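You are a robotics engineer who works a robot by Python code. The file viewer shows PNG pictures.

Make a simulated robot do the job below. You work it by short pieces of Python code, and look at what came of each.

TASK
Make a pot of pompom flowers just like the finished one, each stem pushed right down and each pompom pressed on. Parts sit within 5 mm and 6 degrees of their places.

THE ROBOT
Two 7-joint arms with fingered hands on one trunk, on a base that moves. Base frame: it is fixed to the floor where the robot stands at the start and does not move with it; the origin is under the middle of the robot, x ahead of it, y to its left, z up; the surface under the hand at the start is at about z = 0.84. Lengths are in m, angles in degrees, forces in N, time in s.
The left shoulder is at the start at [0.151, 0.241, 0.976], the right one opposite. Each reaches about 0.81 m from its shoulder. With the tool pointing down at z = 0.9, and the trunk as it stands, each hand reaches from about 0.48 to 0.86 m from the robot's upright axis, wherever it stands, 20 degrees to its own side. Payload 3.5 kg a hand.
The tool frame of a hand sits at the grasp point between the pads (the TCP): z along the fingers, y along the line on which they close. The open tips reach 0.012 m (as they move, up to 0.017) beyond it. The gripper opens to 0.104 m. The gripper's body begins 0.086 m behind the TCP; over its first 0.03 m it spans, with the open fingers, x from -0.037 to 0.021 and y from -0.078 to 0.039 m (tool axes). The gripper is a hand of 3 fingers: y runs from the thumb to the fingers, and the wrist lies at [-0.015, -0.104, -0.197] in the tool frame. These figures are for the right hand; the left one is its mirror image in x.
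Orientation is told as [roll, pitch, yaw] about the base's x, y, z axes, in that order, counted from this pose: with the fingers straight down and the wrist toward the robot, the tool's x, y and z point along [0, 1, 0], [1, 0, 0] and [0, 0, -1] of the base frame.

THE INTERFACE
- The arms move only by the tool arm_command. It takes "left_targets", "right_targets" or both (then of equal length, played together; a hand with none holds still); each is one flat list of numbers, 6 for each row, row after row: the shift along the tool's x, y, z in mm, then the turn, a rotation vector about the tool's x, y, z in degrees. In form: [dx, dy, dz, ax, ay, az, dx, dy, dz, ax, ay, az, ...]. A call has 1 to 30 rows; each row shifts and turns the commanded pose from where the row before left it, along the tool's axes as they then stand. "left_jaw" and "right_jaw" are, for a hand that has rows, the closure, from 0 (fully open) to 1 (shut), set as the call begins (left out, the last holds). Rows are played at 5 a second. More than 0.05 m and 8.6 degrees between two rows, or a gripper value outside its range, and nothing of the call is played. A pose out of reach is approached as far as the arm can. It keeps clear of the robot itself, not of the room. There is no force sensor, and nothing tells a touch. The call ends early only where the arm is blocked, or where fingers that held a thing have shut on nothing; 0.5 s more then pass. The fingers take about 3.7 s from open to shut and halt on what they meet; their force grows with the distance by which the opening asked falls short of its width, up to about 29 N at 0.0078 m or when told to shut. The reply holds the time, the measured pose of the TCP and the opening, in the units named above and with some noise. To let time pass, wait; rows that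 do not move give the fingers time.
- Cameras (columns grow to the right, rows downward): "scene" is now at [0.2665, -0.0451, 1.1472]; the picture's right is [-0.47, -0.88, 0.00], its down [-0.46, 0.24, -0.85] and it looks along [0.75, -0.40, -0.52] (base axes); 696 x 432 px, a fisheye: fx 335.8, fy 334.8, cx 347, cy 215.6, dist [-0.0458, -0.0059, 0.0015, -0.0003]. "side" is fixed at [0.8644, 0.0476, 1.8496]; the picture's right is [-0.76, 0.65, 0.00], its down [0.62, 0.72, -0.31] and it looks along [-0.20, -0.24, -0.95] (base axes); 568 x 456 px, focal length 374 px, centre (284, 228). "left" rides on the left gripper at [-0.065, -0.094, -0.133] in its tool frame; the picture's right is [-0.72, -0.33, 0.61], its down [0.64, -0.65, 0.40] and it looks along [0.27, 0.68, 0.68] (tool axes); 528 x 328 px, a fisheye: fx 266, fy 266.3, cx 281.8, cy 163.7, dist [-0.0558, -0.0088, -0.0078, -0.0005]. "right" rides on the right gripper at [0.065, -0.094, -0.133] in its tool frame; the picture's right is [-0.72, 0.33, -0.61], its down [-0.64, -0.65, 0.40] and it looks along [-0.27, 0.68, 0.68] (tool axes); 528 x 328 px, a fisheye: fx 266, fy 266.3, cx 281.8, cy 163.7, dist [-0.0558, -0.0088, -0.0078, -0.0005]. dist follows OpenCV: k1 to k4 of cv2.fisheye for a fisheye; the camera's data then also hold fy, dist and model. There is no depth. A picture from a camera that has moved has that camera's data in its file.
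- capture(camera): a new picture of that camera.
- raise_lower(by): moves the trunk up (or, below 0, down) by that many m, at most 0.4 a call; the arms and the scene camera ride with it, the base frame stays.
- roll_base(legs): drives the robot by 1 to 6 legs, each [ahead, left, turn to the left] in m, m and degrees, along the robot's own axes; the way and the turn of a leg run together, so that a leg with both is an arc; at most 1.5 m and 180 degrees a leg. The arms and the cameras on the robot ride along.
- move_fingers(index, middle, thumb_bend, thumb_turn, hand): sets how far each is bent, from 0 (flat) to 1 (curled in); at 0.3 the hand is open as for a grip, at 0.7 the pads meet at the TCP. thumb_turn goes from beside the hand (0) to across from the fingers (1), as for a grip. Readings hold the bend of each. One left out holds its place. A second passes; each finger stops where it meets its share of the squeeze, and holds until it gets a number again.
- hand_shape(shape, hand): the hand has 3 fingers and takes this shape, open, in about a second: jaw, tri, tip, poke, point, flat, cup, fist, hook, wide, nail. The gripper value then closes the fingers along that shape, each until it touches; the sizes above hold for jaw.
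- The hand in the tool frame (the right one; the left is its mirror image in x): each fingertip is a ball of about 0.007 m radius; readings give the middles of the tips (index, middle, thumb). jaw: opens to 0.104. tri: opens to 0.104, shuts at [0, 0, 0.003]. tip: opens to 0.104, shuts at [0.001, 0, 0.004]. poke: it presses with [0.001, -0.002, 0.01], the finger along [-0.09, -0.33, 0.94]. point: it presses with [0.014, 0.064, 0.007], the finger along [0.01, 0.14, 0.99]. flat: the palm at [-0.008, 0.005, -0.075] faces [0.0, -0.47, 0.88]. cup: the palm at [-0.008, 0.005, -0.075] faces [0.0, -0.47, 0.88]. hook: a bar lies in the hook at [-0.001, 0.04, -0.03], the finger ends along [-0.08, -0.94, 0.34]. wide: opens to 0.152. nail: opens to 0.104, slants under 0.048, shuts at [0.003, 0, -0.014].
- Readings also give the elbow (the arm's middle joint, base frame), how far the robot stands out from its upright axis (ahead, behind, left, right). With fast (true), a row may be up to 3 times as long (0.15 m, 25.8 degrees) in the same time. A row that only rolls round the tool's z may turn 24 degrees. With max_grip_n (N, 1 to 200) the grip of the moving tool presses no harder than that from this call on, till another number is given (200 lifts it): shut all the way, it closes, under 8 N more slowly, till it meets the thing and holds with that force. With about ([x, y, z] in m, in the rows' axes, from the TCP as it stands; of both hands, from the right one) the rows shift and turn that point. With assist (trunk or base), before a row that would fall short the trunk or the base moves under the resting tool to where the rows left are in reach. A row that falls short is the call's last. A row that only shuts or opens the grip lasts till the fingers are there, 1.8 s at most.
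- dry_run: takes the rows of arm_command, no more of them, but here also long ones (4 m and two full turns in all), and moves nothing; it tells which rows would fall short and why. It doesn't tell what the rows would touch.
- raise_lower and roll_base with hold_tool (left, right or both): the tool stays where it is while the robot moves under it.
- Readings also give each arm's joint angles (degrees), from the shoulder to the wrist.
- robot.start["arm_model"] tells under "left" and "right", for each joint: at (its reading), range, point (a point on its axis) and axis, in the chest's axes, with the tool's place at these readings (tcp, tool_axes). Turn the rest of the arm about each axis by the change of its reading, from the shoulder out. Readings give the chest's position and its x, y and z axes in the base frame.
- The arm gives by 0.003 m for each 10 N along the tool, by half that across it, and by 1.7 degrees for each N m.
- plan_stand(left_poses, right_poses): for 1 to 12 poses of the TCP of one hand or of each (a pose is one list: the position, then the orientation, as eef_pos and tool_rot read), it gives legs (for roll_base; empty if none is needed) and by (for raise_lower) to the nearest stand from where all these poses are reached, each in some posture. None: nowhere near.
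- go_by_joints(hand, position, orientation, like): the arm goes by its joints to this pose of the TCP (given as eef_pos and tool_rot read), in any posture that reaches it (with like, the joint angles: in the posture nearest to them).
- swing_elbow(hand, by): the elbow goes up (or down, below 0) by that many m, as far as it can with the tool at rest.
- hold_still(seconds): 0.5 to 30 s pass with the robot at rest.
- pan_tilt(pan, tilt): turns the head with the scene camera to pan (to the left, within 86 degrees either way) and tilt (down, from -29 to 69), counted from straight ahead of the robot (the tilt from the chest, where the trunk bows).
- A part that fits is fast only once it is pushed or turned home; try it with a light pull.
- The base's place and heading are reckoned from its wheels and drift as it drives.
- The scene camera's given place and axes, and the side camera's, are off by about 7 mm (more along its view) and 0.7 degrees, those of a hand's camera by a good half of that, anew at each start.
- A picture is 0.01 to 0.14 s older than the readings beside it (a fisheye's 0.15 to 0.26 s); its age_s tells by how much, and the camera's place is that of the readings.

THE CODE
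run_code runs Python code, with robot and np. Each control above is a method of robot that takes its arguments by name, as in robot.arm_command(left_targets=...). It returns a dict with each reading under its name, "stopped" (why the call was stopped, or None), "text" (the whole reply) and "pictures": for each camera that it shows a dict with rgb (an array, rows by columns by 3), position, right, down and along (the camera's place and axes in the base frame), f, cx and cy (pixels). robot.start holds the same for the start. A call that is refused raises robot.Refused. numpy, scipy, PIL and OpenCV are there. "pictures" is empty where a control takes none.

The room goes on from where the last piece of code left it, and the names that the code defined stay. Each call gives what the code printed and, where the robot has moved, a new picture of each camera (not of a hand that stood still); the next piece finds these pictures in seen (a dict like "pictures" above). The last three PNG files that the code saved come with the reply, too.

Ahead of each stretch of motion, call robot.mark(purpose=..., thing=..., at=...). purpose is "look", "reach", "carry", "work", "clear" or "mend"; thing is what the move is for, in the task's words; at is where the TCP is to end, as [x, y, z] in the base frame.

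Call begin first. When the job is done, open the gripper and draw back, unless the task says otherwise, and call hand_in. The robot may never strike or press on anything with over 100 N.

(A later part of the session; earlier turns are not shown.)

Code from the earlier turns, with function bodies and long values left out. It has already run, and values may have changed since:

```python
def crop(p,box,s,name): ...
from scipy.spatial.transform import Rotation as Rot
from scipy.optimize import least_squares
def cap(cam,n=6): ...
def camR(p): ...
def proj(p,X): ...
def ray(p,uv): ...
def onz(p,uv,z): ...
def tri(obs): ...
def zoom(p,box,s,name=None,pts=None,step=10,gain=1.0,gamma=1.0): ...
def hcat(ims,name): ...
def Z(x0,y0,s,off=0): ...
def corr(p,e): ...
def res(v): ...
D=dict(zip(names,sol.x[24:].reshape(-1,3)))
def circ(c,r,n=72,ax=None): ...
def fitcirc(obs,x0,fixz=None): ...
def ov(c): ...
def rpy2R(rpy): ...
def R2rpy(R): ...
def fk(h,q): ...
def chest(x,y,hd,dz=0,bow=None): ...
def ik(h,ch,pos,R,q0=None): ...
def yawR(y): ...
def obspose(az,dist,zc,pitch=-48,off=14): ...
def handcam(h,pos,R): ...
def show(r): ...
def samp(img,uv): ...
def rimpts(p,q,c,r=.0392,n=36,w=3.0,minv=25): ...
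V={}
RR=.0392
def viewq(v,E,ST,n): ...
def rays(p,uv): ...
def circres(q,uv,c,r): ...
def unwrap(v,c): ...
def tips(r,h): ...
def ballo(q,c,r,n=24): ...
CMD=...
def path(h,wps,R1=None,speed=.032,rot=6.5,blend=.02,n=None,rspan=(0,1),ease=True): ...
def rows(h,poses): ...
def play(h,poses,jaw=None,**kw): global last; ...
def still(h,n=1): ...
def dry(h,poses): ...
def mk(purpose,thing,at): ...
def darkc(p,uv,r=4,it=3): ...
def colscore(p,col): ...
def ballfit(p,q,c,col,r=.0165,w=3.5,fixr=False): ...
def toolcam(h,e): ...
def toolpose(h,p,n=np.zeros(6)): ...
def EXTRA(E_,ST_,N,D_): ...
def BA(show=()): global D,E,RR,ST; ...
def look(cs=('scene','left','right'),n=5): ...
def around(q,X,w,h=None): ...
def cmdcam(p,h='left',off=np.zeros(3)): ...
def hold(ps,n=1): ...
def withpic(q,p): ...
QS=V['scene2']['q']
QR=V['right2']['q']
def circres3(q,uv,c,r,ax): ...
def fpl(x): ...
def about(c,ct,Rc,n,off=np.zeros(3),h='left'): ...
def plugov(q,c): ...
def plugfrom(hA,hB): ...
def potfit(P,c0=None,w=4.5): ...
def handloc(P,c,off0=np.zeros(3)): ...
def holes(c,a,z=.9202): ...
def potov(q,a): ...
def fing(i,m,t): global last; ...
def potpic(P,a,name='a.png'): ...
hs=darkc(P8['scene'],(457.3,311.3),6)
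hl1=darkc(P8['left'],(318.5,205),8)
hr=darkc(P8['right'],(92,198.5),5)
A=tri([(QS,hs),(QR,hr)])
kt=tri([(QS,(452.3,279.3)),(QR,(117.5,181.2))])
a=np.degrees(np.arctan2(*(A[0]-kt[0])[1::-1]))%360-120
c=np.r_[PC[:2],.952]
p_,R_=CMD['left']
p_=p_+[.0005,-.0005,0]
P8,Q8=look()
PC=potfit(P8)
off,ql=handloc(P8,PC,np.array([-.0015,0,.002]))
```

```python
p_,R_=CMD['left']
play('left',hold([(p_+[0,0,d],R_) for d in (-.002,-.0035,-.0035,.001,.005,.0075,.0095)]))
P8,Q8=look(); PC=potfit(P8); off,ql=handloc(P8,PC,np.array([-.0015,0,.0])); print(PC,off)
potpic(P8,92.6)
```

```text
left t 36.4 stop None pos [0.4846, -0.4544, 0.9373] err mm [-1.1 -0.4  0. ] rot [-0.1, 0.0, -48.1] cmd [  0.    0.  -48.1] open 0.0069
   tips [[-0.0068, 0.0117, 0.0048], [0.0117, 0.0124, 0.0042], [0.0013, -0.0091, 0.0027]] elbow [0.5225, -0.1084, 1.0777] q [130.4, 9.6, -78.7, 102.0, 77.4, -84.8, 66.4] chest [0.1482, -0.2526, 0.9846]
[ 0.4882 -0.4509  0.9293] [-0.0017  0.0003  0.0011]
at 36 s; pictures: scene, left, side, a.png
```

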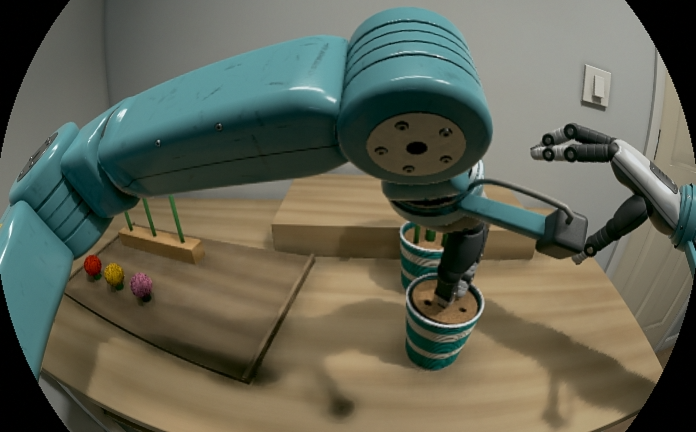

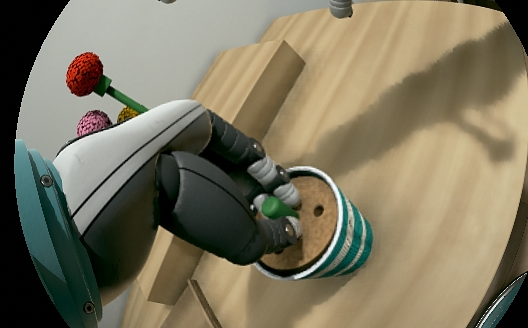

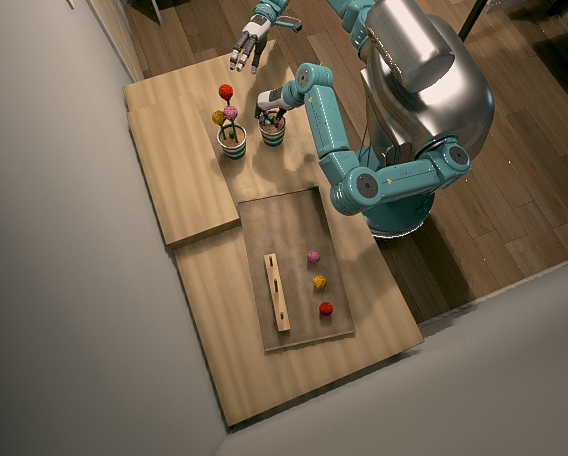

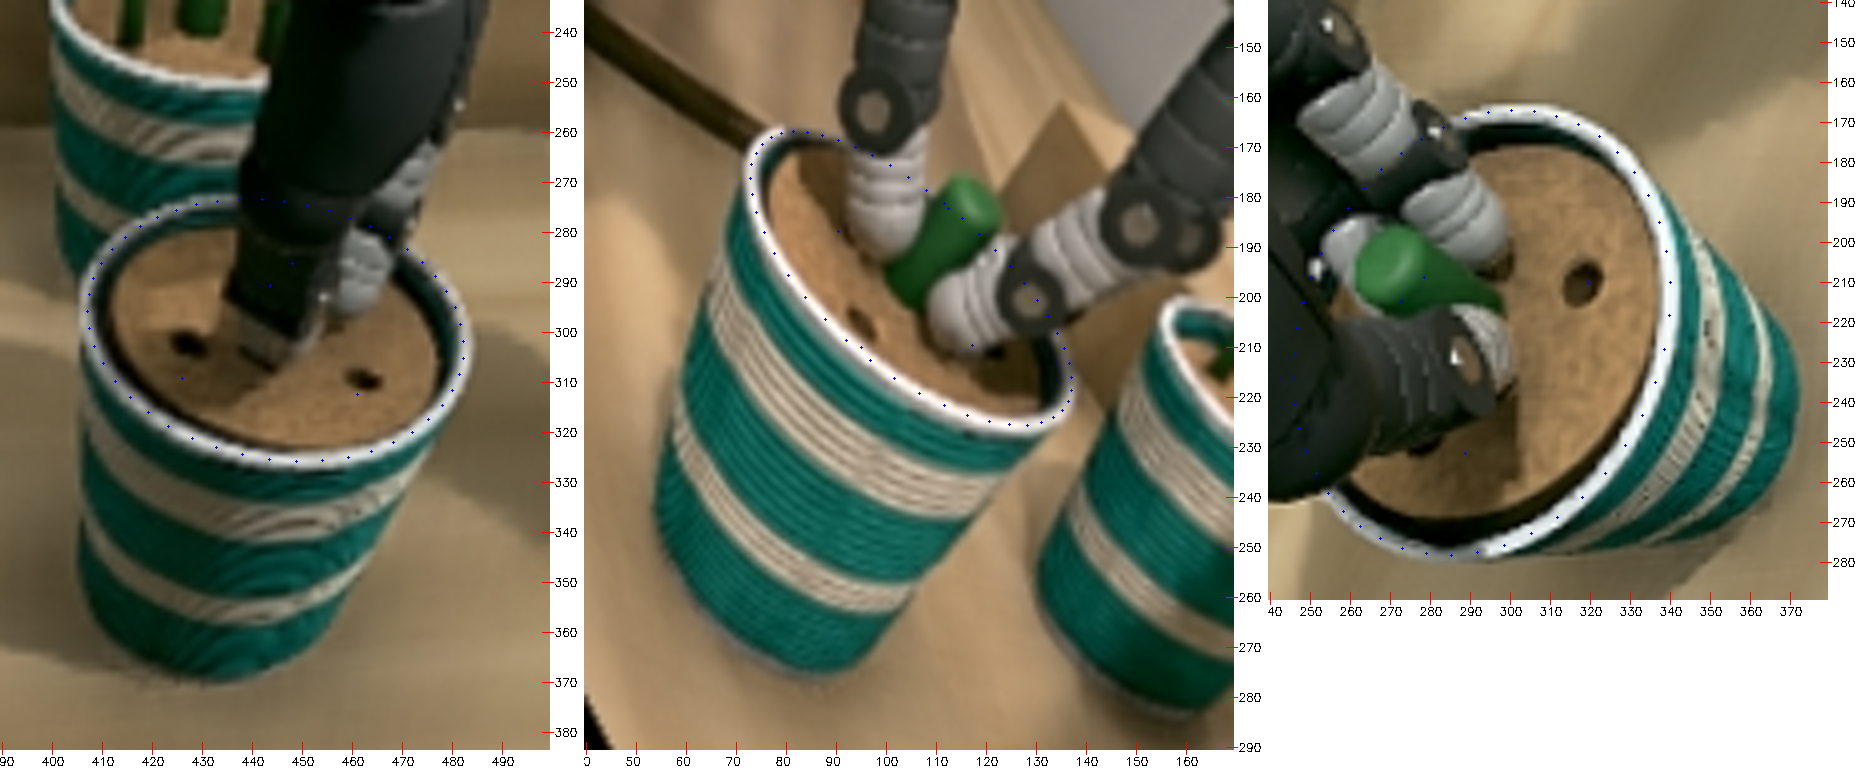

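```python
B=tri([(QS,darkc(P8['scene'],(462.3,309.4),6)),(QR,(95.2,205.4))]); print(B)
uA=darkc(P8['scene'],(427.4,302.4),6); A=tri([(QS,uA),(ql,(279,246.5))]); print(A)
c,a=plugfrom(onz(QS,uA,A[0][2]),B[0]); print(c,a)
da=float(np.clip(92.6-a,-8,8))
mk('carry','cork plug of the pot',CMD['left'][0]-[0,0,.005])
play('left',about(c,np.r_[PC[:2],c[2]-.0055],Rot.from_euler('z',da,degrees=True).as_matrix(),3,off))
mk('clear','cork plug of the pot',CMD['left'][0]+[0,0,.04])
play('left',still('left'),jaw=0.76)
```

```text
(array([ 0.469 , -0.4615,  0.9251]), [array([-0. ,  0.7]), array([ 0.6, -0.2])])
(array([ 0.492 , -0.4328,  0.9253]), [array([-0.3, -0.8]), array([1.3, 0.2])])
[ 0.4883 -0.4533  0.9252] 83.0463985703689
left t 37.6 stop None pos [0.4856, -0.4516, 0.9338] err mm [-0.2  0.6  2. ] rot [0.2, 0.1, -39.9] cmd [  0.    0.  -40.1] open 0.0073
   tips [[-0.0091, 0.0109, 0.0035], [0.0117, 0.0091, 0.005], [-0.0015, -0.0106, 0.0023]] elbow [0.5185, -0.1201, 1.0811] q [131.4, 7.7, -80.1, 102.0, 76.1, -88.7, 75.3] chest [0.1481, -0.2525, 0.9847]
left t 38.3 stop None pos [0.4856, -0.4515, 0.9333] err mm [-0.2  0.7  1.5] rot [0.3, 0.2, -40.1] cmd [  0.    0.  -40.1] open 0.0067
   tips [[-0.0087, 0.0133, 0.0046], [0.0117, 0.0104, 0.0048], [-0.0016, -0.0119, 0.0033]] elbow [0.5185, -0.1201, 1.0811] q [131.4, 7.7, -80.2, 102.0, 76.1, -88.8, 75.2] chest [0.1482, -0.2526, 0.9846]
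at 39 s; pictures: scene, left, side
```

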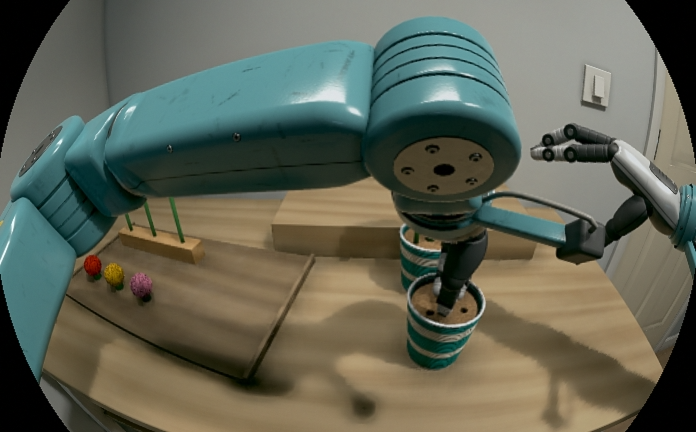

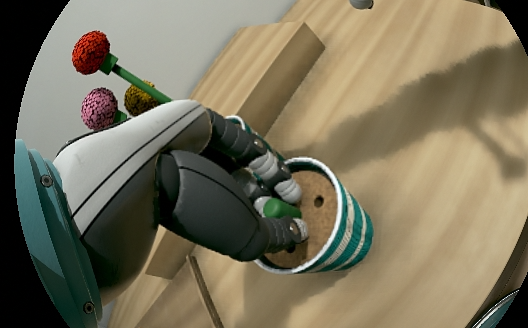

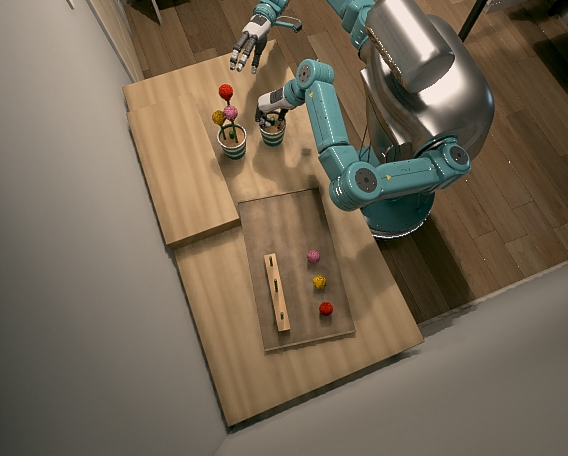

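```python
Rs=yawR(-28.5); GS=np.array([.0023,.0018,0])
def stemat(n,z):
    a,b=D[n+'b'],D[n+'top']; return a+(b-a)*(z-a[2])/(b[2]-a[2])
tg=stemat('S',.938)-Rs@GS
p_=CMD['left'][0]
mk('reach','short stem',tg)
play('left',path('left',[p_+[0,0,.055],[*(0.3*p_[:2]+.7*tg[:2]),1.02],[*tg[:2],1.02],[*tg[:2],.985]],Rs,blend=.012,speed=.036,rspan=(.12,1)))
P9,Q9=look(('scene','left','right','side')); PC=potfit(P9); print(PC)
ql=cmdcam(P9['left']); allp=np.array([D[n] for n in ['Sb','Stop','Lb','Ltop','Mb','Mtop','rk1','rk2','box','red','yel','pink','tr1']])
hcat([zoom(P9['scene'],(395,260,495,340),8,pts=potov(QS,92.6)),zoom(P9['right'],(60,160,150,240),8,pts=potov(QR,92.6))],'a.png')
zoom(P9['left'],(230,100,450,328),5,'b.png',pts=proj(ql,allp))
zoom(P9['scene'],(70,130,250,310),5,'c.png',pts=proj(QS,allp));
```

```text
left t 42.9 stop None pos [0.7471, -0.1413, 0.9867] err mm [0.1 0.4 1.7] rot [0.1, 0.2, -28.5] cmd [  0.    0.  -28.5] open 0.0249
   tips [[-0.0063, 0.0196, 0.0045], [0.0108, 0.0202, 0.0044], [-0.0008, -0.0205, 0.0026]] elbow [0.5135, 0.1055, 1.0405] q [127.1, 51.5, -72.2, 84.8, 81.4, -87.2, 24.2] chest [0.1485, -0.2539, 0.9824]
[ 0.4883 -0.4528  0.9291]
at 43 s; pictures: scene, left, side, a.png, b.png, c.png
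```

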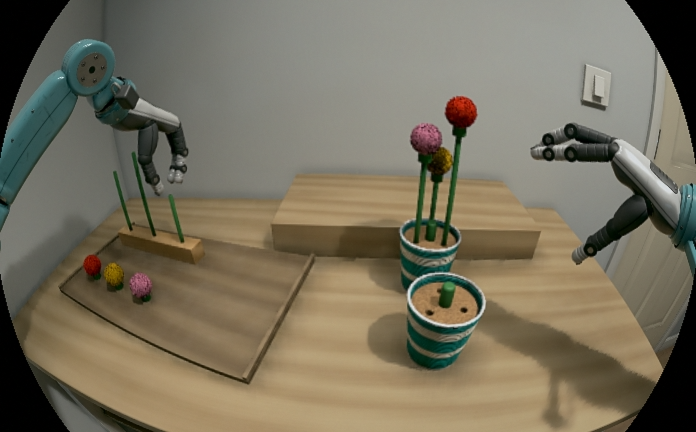

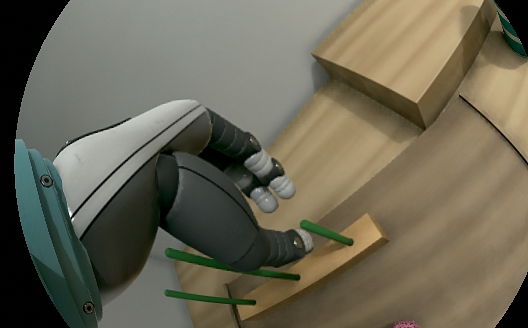

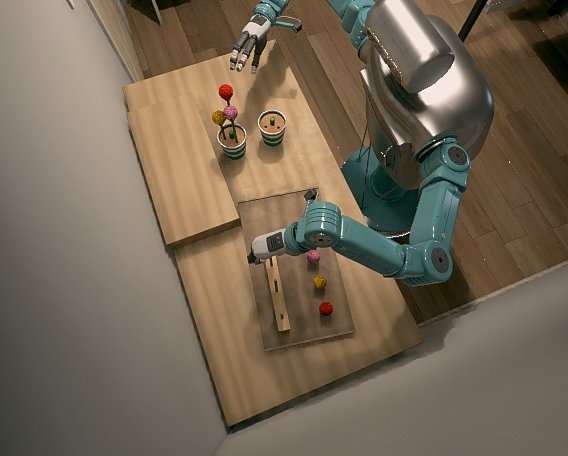

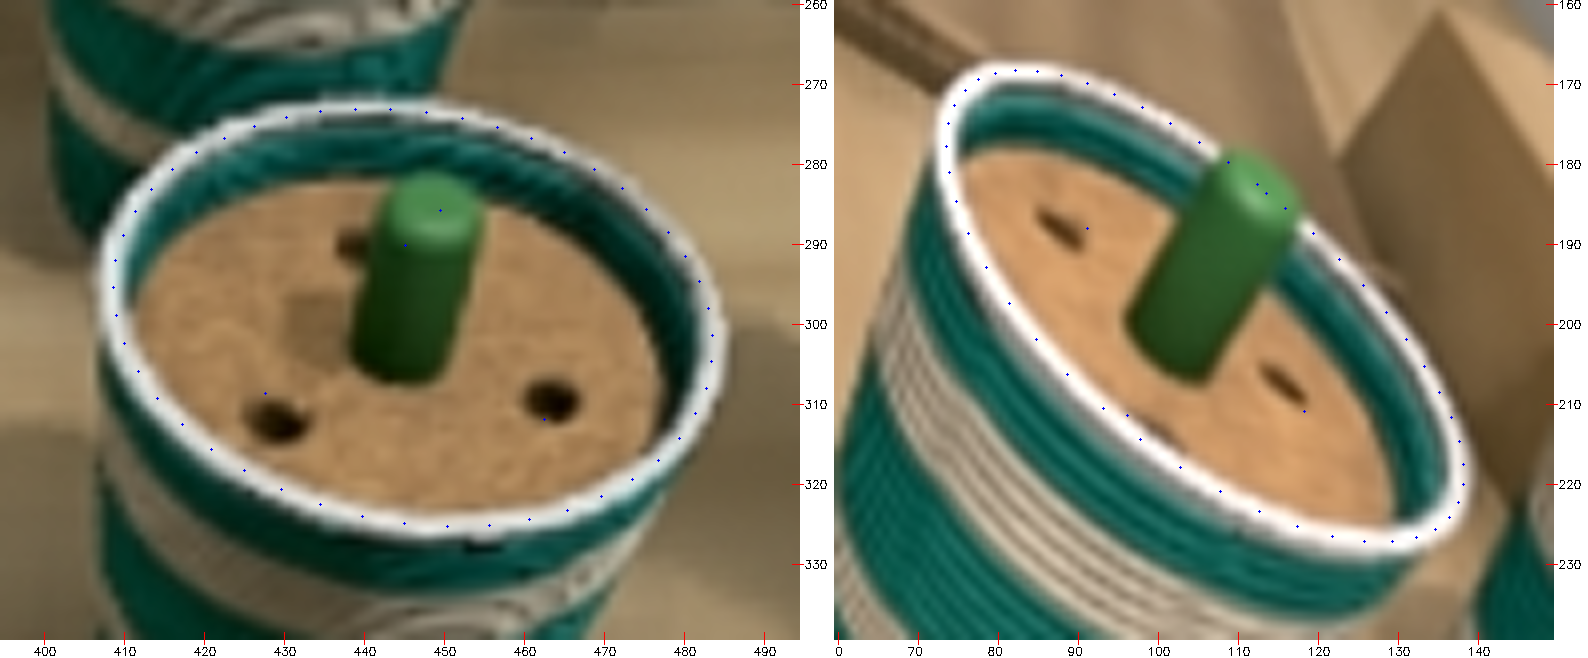

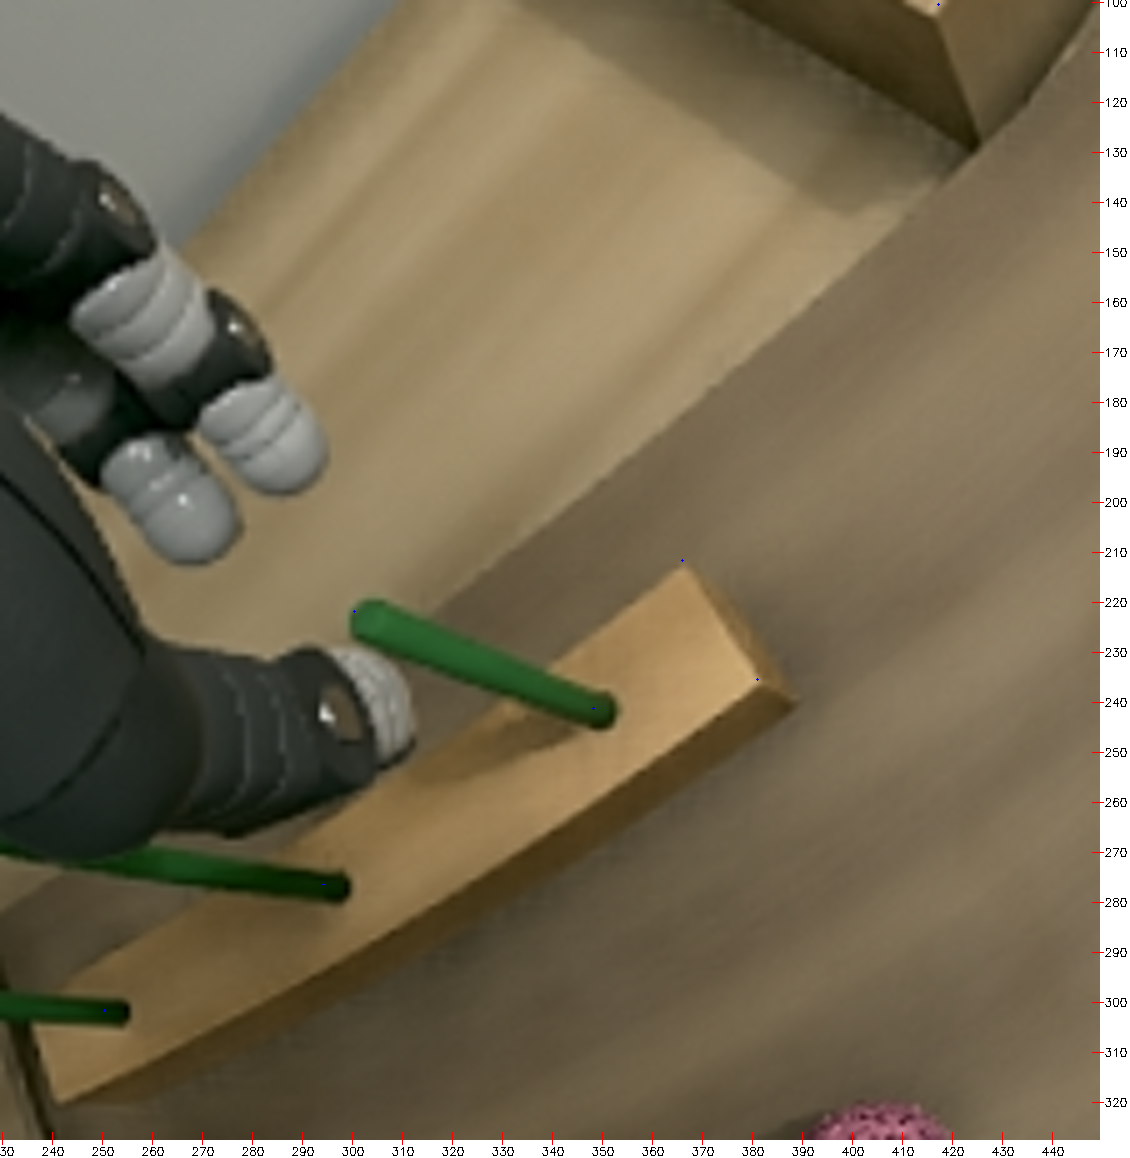

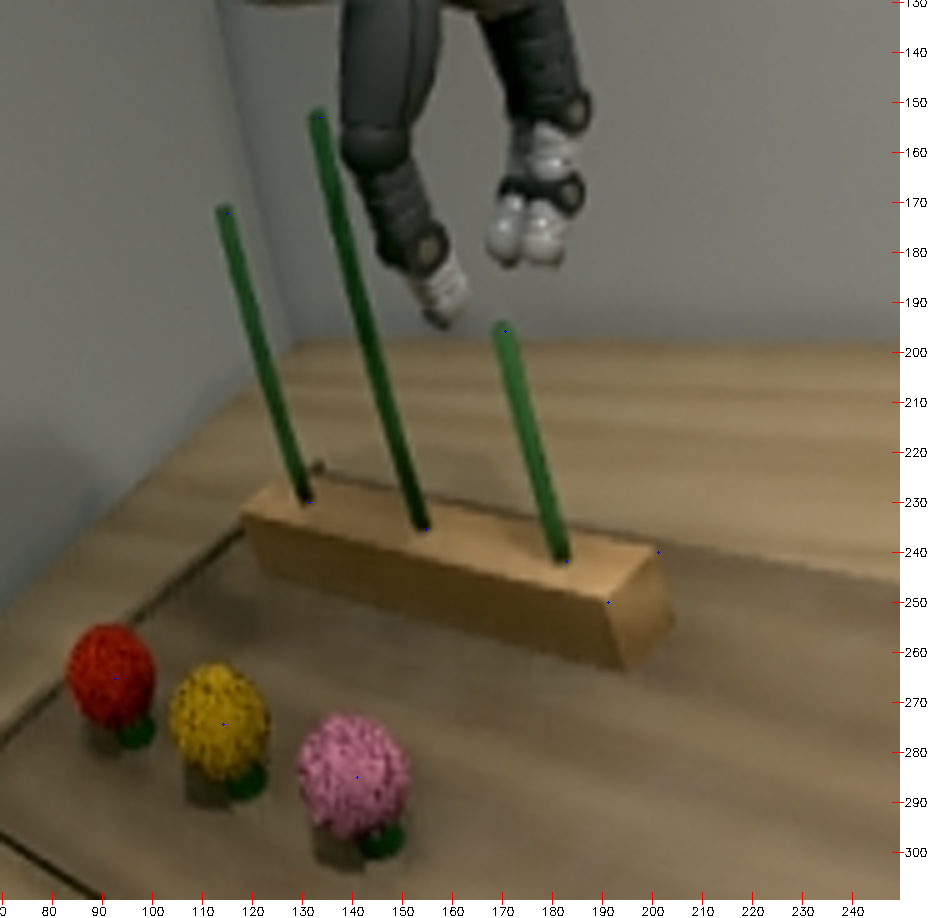

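```python
def linepts(p,q,A,B,rad=.003,n=30,w=5.,tolw=.3):
    I=p['rgbf']; Gs=colscore(p,'green'); X=np.linspace(A,B,n); U=proj(q,X); out=[]; H,W=Gs.shape
    ax=(np.array(B)-A)/np.linalg.norm(np.array(B)-A)
    for x,u in zip(X,U):
        if not(6<u[0]<W-6 and 6<u[1]<H-6): continue
        t=proj(q,x+ax*.001)[0]-u; t/=np.linalg.norm(t); nn=np.array([-t[1],t[0]])
        l=np.cross(ax,x-q['position']); l/=np.linalg.norm(l); hw=abs((proj(q,x+l*rad)[0]-u)@nn)
        s=np.arange(-w-hw-4,w+hw+4,.1); L=u+s[:,None]*nn; g=samp(Gs,L); Rr=samp(I[...,0],L); gb=samp(I[...,1]-I[...,2],L)/(samp(I[...,1],L)+6)
        k=int(hw*10); box=np.convolve(np.minimum(np.clip(g,0,.2),np.clip(gb-.15,0,.2)),np.ones(2*k+1)/(2*k+1),'same')*(np.abs(s)<=w)*(1-.02*np.abs(s)); j=box.argmax()
        if box[j]<.06: continue
        ed=[]
        for sg in (-1,1):
            bg=Rr[j+sg*(k+22)]; fg=Rr[j+sg*max(k-15,0)]
            if bg-fg<30: break
            i=j+sg*max(k-15,0)
            while Rr[i]<(bg+fg)/2: i+=sg
            ed.append(s[i]-sg*.05)
        if len(ed)==2 and abs((ed[1]-ed[0])/(2*hw)-1)<tolw: out.append([*(u+nn*(ed[0]+ed[1])/2),(ed[1]-ed[0])/hw*rad*1000])
    return np.array(out).reshape(-1,3)
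def lineres(q,uv,A,B):
    if len(uv)==0: return np.zeros(0)
    nn=np.cross(A-q['position'],B-q['position']); nn/=np.linalg.norm(nn); return rays(q,uv[:,:2])@nn*q['f']
zl=Z(230,100,5)
V['left3']=dict(cam='left',p=P9['left'],stand=1,rims={},pts=dict(Stop=zl(367,621),Sb=zl(602,710),Lb=zl(337,887),Mb=zl(118,1013),rk1=zl(765,683),rk2=zl(688,563),box=zl(938,19)))
BA(['Stop','Sb','Lb','Mb','Ltop','Mtop'])
QS=V['scene2']['q']; QR=V['right2']['q']
tp,tR=toolpose('left',P9['left'],V['left3']['n']); print('off',tp-CMD['left'][0],R2rpy(tR))
for n in 'SLM':
    uv=linepts(P9['left'],V['left3']['q'],stemat(n,.885),stemat(n,D[n+'top'][2]-.004)); print(n,len(uv),np.round(lineres(V['left3']['q'],uv,D[n+'b'],D[n+'top']),1),np.median(uv[:,2]))
```

```text
scene [ 2.0853 -1.2954 -5.6301] [-0.2476 -0.2864  0.0971] +- [0.9 0.8 0.8]
side [-0.2278 -0.4736  1.6307] [-0.0576 -0.0132 -0.3226] +- [2.3 2.5 1.9]
left [1.9225 0.2618 4.5539] [-0.3924  0.0734 -0.1748] +- [0.5 0.5 0.8]
right [ 2.318   3.588  -4.6154] [ 0.1211 -0.0921  0.3727] +- [1.  0.8 0.9]
stand [-0.0005 -0.0015  0.0021] RR 0.039302566353026064 rms 0.44545955545243193
   scene0 [ 0.   0.1 -0.2] [-0.02 -0.02 -0.03]
   side0 [-0. -0.  0.] [-0.   -0.   -0.01]
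   left0 [0.4 0.3 0. ] [-0.05  0.05 -0.  ]
   right0 [ 0.5 -0.5  0. ] [0.02 0.07 0.07]
   scene1 [ 0.2 -0.   0.1] [0.01 0.02 0.02]
   left1 [-0.1  0.   0.1] [ 0.01 -0.03 -0.01]
   right1 [-0.2  0.4 -0.3] [ 0.01 -0.04 -0.03]
   scene2 [-0.1 -0.1  0.1] [ 0.01 -0.01  0.01]
   left2 [ 0.4  0.1 -0.1] [-0.    0.02 -0.01]
   right2 [-0.2  0.2  0.2] [-0.02 -0.04 -0.01]
   left3 [-0.5 -0.5 -0. ] [ 0.03 -0.03  0.02]
Stop [ 0.7489 -0.1403  0.9631] {'scene0': [-0.1, -0.1], 'side0': [0.0, 0.1], 'left0': [0.1, -0.0], 'right0': [0.2, -0.1], 'scene1': [-0.1, 0.1], 'left3': [0.1, -0.0]}
Sb [ 0.7494 -0.1404  0.8792] {'scene0': [-0.1, -0.0], 'side0': [-0.1, -0.2], 'left0': [0.2, 0.1], 'right0': [-0.0, -0.0], 'scene1': [0.3, -0.1], 'left2': [-0.1, 0.1], 'left3': [-0.0, 0.1]}
Lb [ 0.7829 -0.0788  0.8794] {'scene0': [-0.0, -0.0], 'side0': [0.1, 0.1], 'left0': [0.1, 0.1], 'right0': [-0.1, 0.3], 'scene1': [0.1, -0.0], 'scene2': [0.0, 0.0], 'left2': [0.2, -0.0], 'left3': [-0.2, -0.1]}
Mb [ 0.8161 -0.0171  0.8793] {'scene0': [-0.0, -0.0], 'side0': [-0.1, 0.0], 'left0': [-0.0, 0.3], 'right0': [-0.0, 0.2], 'scene1': [0.0, 0.1], 'scene2': [0.1, 0.0], 'left3': [-0.1, -0.0]}
Ltop [ 0.7822 -0.0791  1.0325] {'scene0': [-0.2, 0.0], 'side0': [-0.0, -0.1], 'left0': [0.1, -0.2], 'scene1': [-0.1, 0.1]}
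Mtop [ 0.8158 -0.018   0.9971] {'scene0': [0.0, 0.1], 'side0': [-0.1, -0.1], 'left0': [-0.0, -0.1], 'scene1': [-0.1, -0.1]}
off [-0.0002 -0.0002  0.0031] [  0.1934   0.1862 -28.6044]
S 30 [-0.5 -0.6 -0.4 -0.5 -0.5 -0.4 -0.5 -0.4 -0.5 -0.5 -0.4 -0.3 -0.3 -0.3 -0.3 -0.2 -0.2 -0.1 -0.3 -0.2 -0.2 -0.2 -0.2 -0.  -0.1  0.1 -0.2 -0.3 -0.2 -0.1] 6.856326137451928
L 18 [-0.2 -0.2 -0.1 -0.3 -0.1 -0.2 -0.2 -0.2  0.  -0.1 -0.2  0.2  0.4  0.5  0.5  0.7  0.5  0.5] 6.6193757404410665
M 27 [ 0.  -0.  -0.  -0.  -0.  -0.1  0.2 -0.1 -0.2 -0.1  0.  -0.1 -0.1  0.1 -0.  -0.1  0.  -0.  -0.1  0.1 -0.1  0.  -0.1  0.   0.  -0.   0. ] 6.820101209635519
at 43 s; pictures: none, as the robot has not moved
```

```python
SR=.0034; GS=np.array([.0023,.002,0]); off=np.array([-.0002,0,.0025])
tg=stemat('S',.936)-Rs@GS-off
play('left',path('left',[tg],n=5))
def handfit_lines(P,segs,off0,sd=.002):
    off=np.array(off0,float)
    for w in (7,3):
        q=cmdcam(P['left'],off=off); ob=[(A,B,linepts(P['left'],q,A,B,SR,w=w)) for A,B in segs]
        s=least_squares(lambda o:np.concatenate([lineres(cmdcam(P['left'],off=o),uv,A,B) for A,B,uv in ob]+[(o-off0)/sd]),off,x_scale=.001,loss='soft_l1',f_scale=.5); off=s.x
    return off,cmdcam(P['left'],off=off),[len(o[2]) for o in ob]
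def seg(n): return (stemat(n,.885),stemat(n,D[n+'top'][2]-.004))
P,Q=look(); off,ql,k=handfit_lines(P,[seg(n) for n in 'SLM'],off); print(off,k,'stem in tool',Rs.T@(stemat('S',.933)-CMD['left'][0]-off))
allp=np.array([D[n] for n in ['Sb','Stop','Lb','Ltop','Mb','Mtop','rk1','rk2','box','red','yel','pink','tr1']])
hcat([zoom(P['left'],(220,140,400,300),5,pts=proj(ql,allp)),zoom(P['scene'],(130,160,220,260),8,pts=proj(QS,allp))],'a.png');
```

```text
left t 44.4 stop None pos [0.7452, -0.1414, 0.9339] err mm [-1.3 -0.   0.4] rot [0.1, 0.2, -28.5] cmd [  0.    0.  -28.5] open 0.0249
   tips [[-0.0063, 0.0196, 0.0045], [0.0108, 0.0202, 0.0044], [-0.0008, -0.0205, 0.0026]] elbow [0.5034, 0.1227, 1.0177] q [121.7, 55.8, -74.6, 91.8, 79.5, -80.9, 27.3] chest [0.1473, -0.2538, 0.9851]
[-0.0012  0.0005  0.0025] [30, 8, 26] stem in tool [0.0024 0.0032 0.003 ]
at 44 s; pictures: scene, left, side, a.png
```

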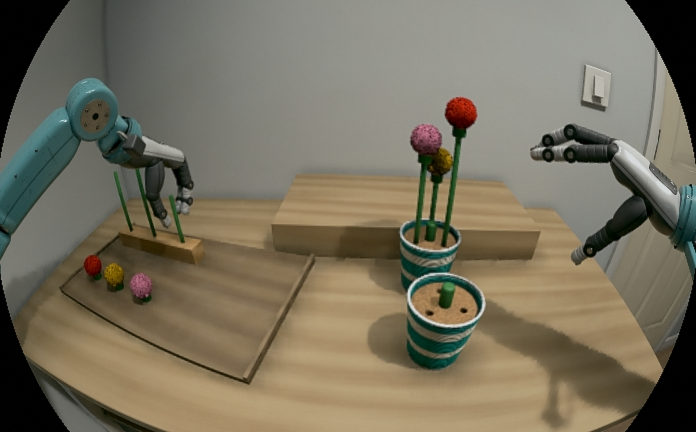

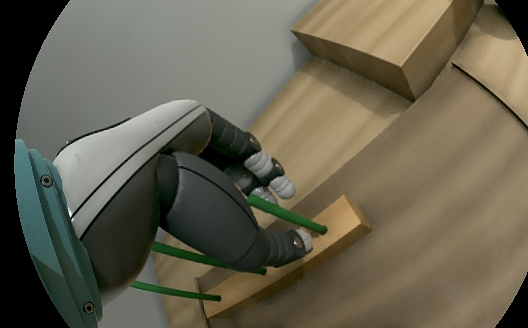

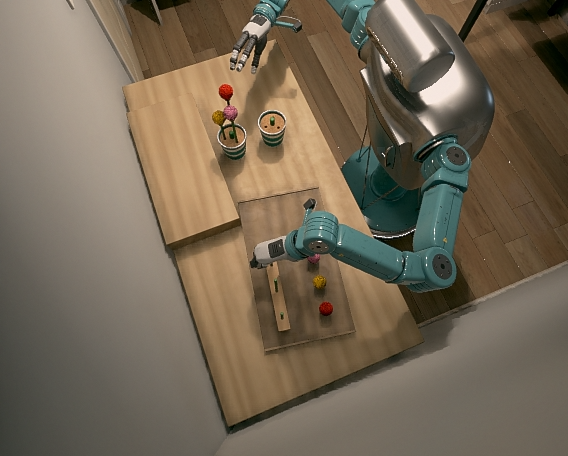

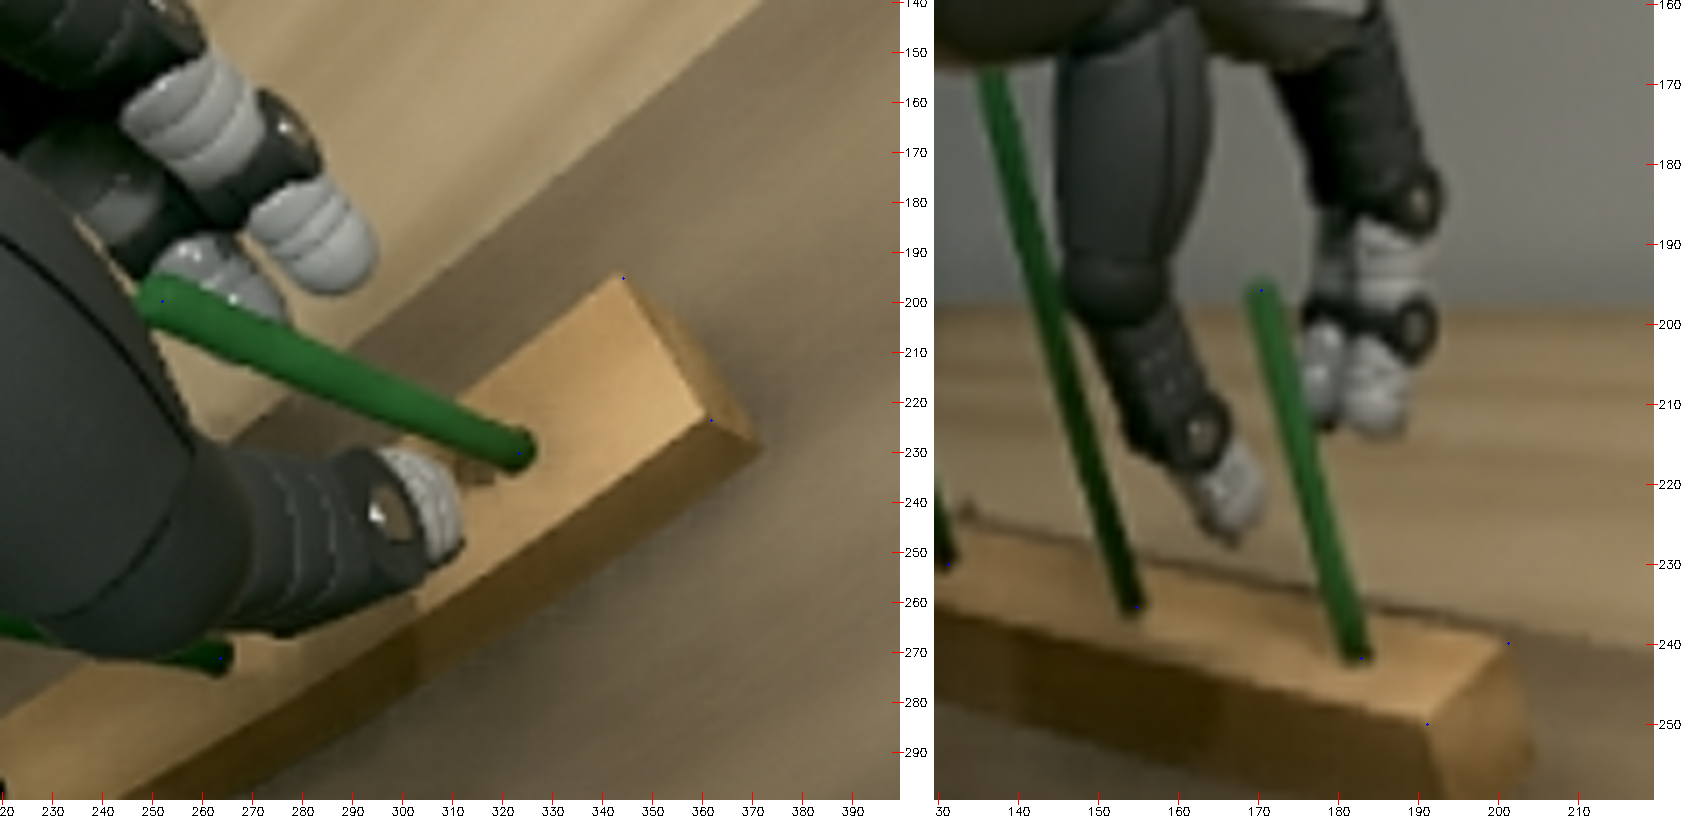

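```python
fing(.705,.705,.713)
P,Q=look(); off,ql,k=handfit_lines(P,[seg(n) for n in 'LM'],off); print(off,k)
hcat([zoom(P['left'],(220,140,400,300),5,pts=proj(ql,allp)),zoom(P['scene'],(130,160,220,260),8,pts=proj(QS,allp))],'a.png');
```

```text
fingers t 45.6 None [0.7, 0.7, 0.7, 1.0] [[-0.0057, 0.0086, 0.0045], [0.0103, 0.008, 0.0033], [-0.0019, -0.0057, 0.0036]] 0.0001 [-1.4 -0.2  0.6]
[-0.001   0.0008  0.0025] [22, 26]
at 46 s; pictures: scene, left, side, a.png
```

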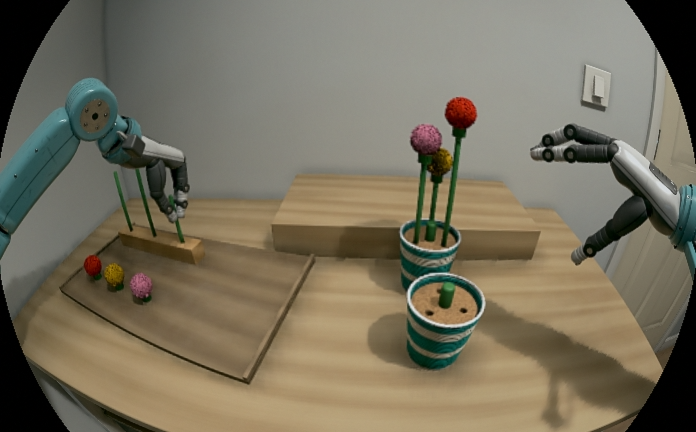

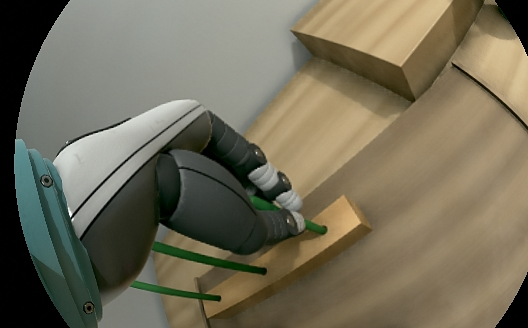

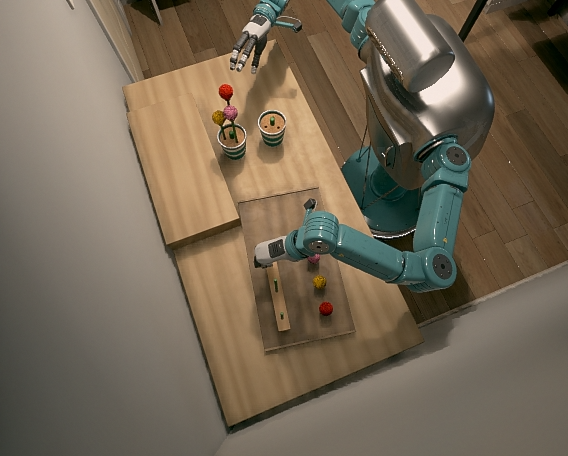

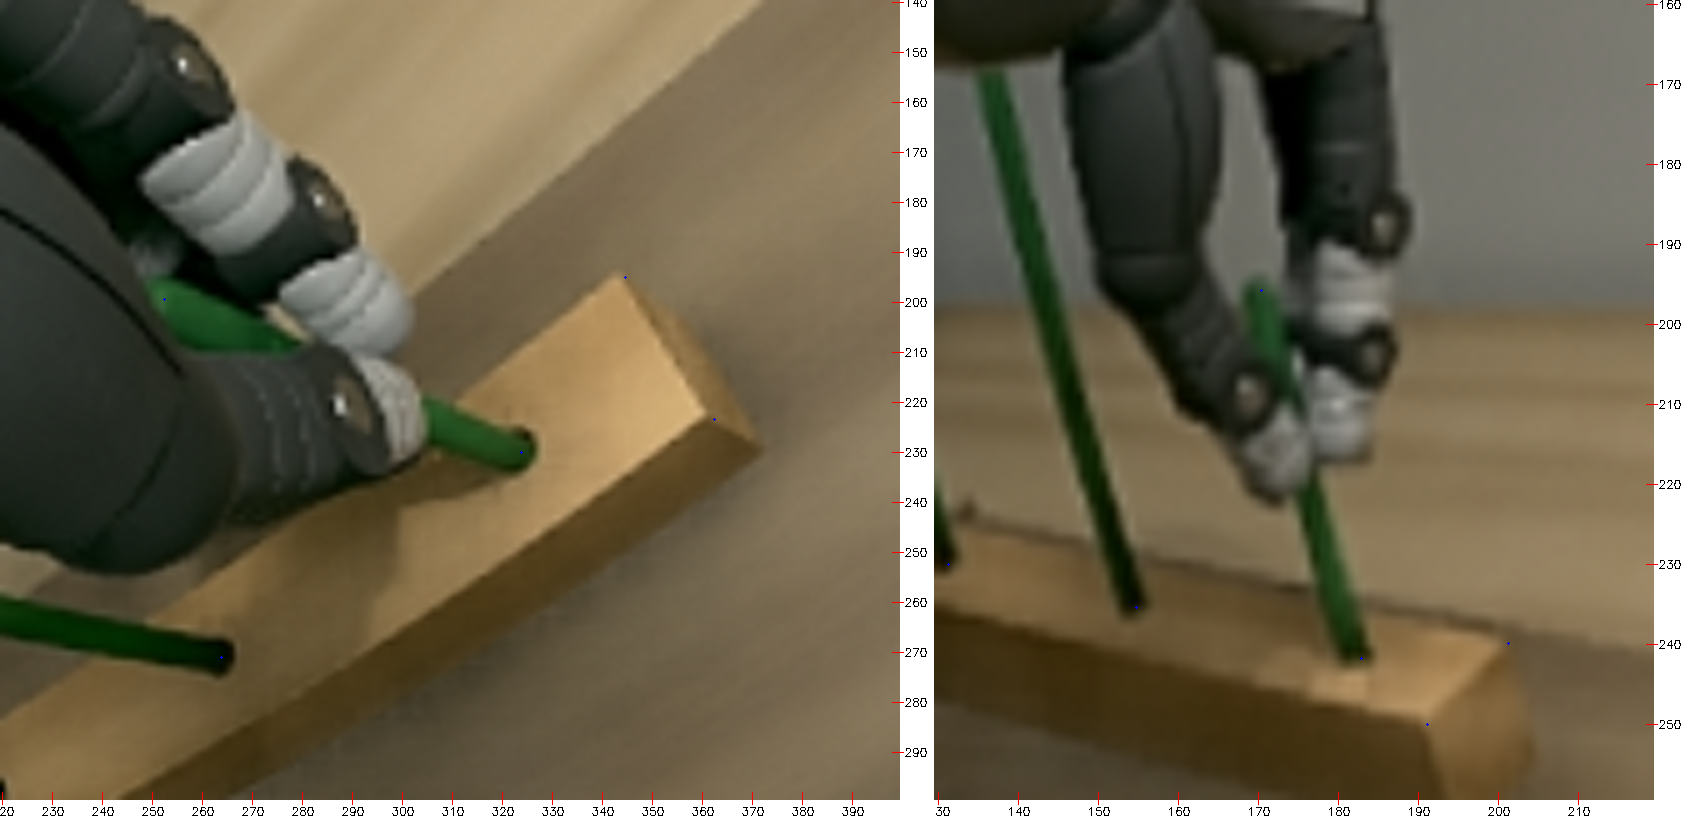

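```python
ZP=.9202
def shiftq(q,ab):
    q=dict(q); q['position']=q['position']+q['right']*ab[0]+q['down']*ab[1]; return q
def reg(P):
    global PC
    PC=potfit(P); out={}
    for k,q in [('scene',QS),('right',QR)]:
        uv=rimpts(P[k],q,PC,n=60,w=2)
        s=least_squares(lambda ab:circres(shiftq(q,ab),uv,np.r_[PC[:2],.9288],RR),[0,0],x_scale=.001,loss='cauchy',f_scale=.4); out[k]=withpic(shiftq(q,s.x),P[k])
    print('pot',PC); PC[2]=.9288
    return out
G=reg(P9)
zs=Z(395,260,8);zr=Z(60,160,8,834)
HO=[('scene',0,darkc(P9['scene'],zs(277,423),6)),('scene',1,darkc(P9['scene'],zs(551,401),6)),('right',0,darkc(P9['right'],zr(1061,228),6)),('right',2,darkc(P9['right'],zr(1284,383),6))]
def plugfit(G,HO,x0):
    s=least_squares(lambda x:np.concatenate([proj(G[c],holes(x[:2],x[2]*1000,x[3])[i])[0]-uv for c,i,uv in HO]+[[(x[3]-ZP)/.001]]),x0,x_scale=.001)
    print('plug',s.x[:2],'rel',(s.x[:2]-PC[:2])*1000,'yaw',s.x[2]*1000,'z',s.x[3],np.round(s.fun,2)); return s.x
PL=plugfit(G,HO,[*PC[:2],.1,ZP]); H=holes(PL[:2],PL[2]*1000,PL[3]); print(H)
Ri=yawR(-60); GSh=np.array([.0023,.003,0]); offp=np.array([-.0013,0,.001])
tg=np.r_[H[2][:2],1.017]-Ri@GSh-offp
p_=CMD['left'][0]
mk('carry','short stem',tg-[0,0,.038])
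ps=[(p_+[0,0,d],Rs) for d in (.003,.009,.018,.029,.042)]
sv_=CMD['left']; CMD['left']=list(ps[-1])
ps+=path('left',[p_+[0,0,.075],[.54,-.33,1.05],[*tg[:2],1.052],tg],Ri,blend=.014,speed=.033,rspan=(.05,.85)); CMD['left']=sv_
play('left',hold(ps))
P,Q=look(); G=reg(P); off,G['left']=handloc(P,PC,offp); print(off)
def trio(P,G,X,name='a.png',pts=None,w=45,h=60,s=6):
    bs={c:around(G[c],X,w,h) for c in ['scene','right','left']}; print(bs)
    hcat([zoom(P[c],bs[c],s,pts=None if pts is None else proj(G[c],pts)) for c in bs],name); return bs
bs=trio(P,G,H[2]+[0,0,.03],pts=H)
```

```text
pot [ 0.4881 -0.4526  0.929 ]
plug [ 0.4878 -0.4519] rel [-0.3457  0.7657] yaw 105.23182263227616 z 0.9195763998245108 [ 0.32 -0.43 -0.01 -0.02 -0.27 -0.47  0.08  0.03 -0.62]
[[ 0.4823 -0.4316  0.9196]
 [ 0.473  -0.4668  0.9196]
 [ 0.5081 -0.4572  0.9196]]
left t 51.0 stop None pos [0.5057, -0.4565, 1.0154] err mm [-0.2 -0.7 -0.6] rot [0.0, 0.0, -60.0] cmd [  0.   0. -60.] open 0.0001
   tips [[-0.0057, 0.0086, 0.0045], [0.0111, 0.0064, 0.0037], [-0.001, -0.0059, 0.0025]] elbow [0.5142, -0.1032, 1.1025] q [135.0, 9.4, -72.4, 87.8, 87.9, -83.9, 42.9] chest [0.149, -0.2539, 0.9834]
pot [ 0.4881 -0.4526  0.9291]
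[-0.0009 -0.0006  0.0033]
{'scene': (400, 208, 490, 328), 'right': (85, 124, 175, 244), 'left': (286, 174, 376, 294)}
at 51 s; pictures: scene, left, side, a.png
```

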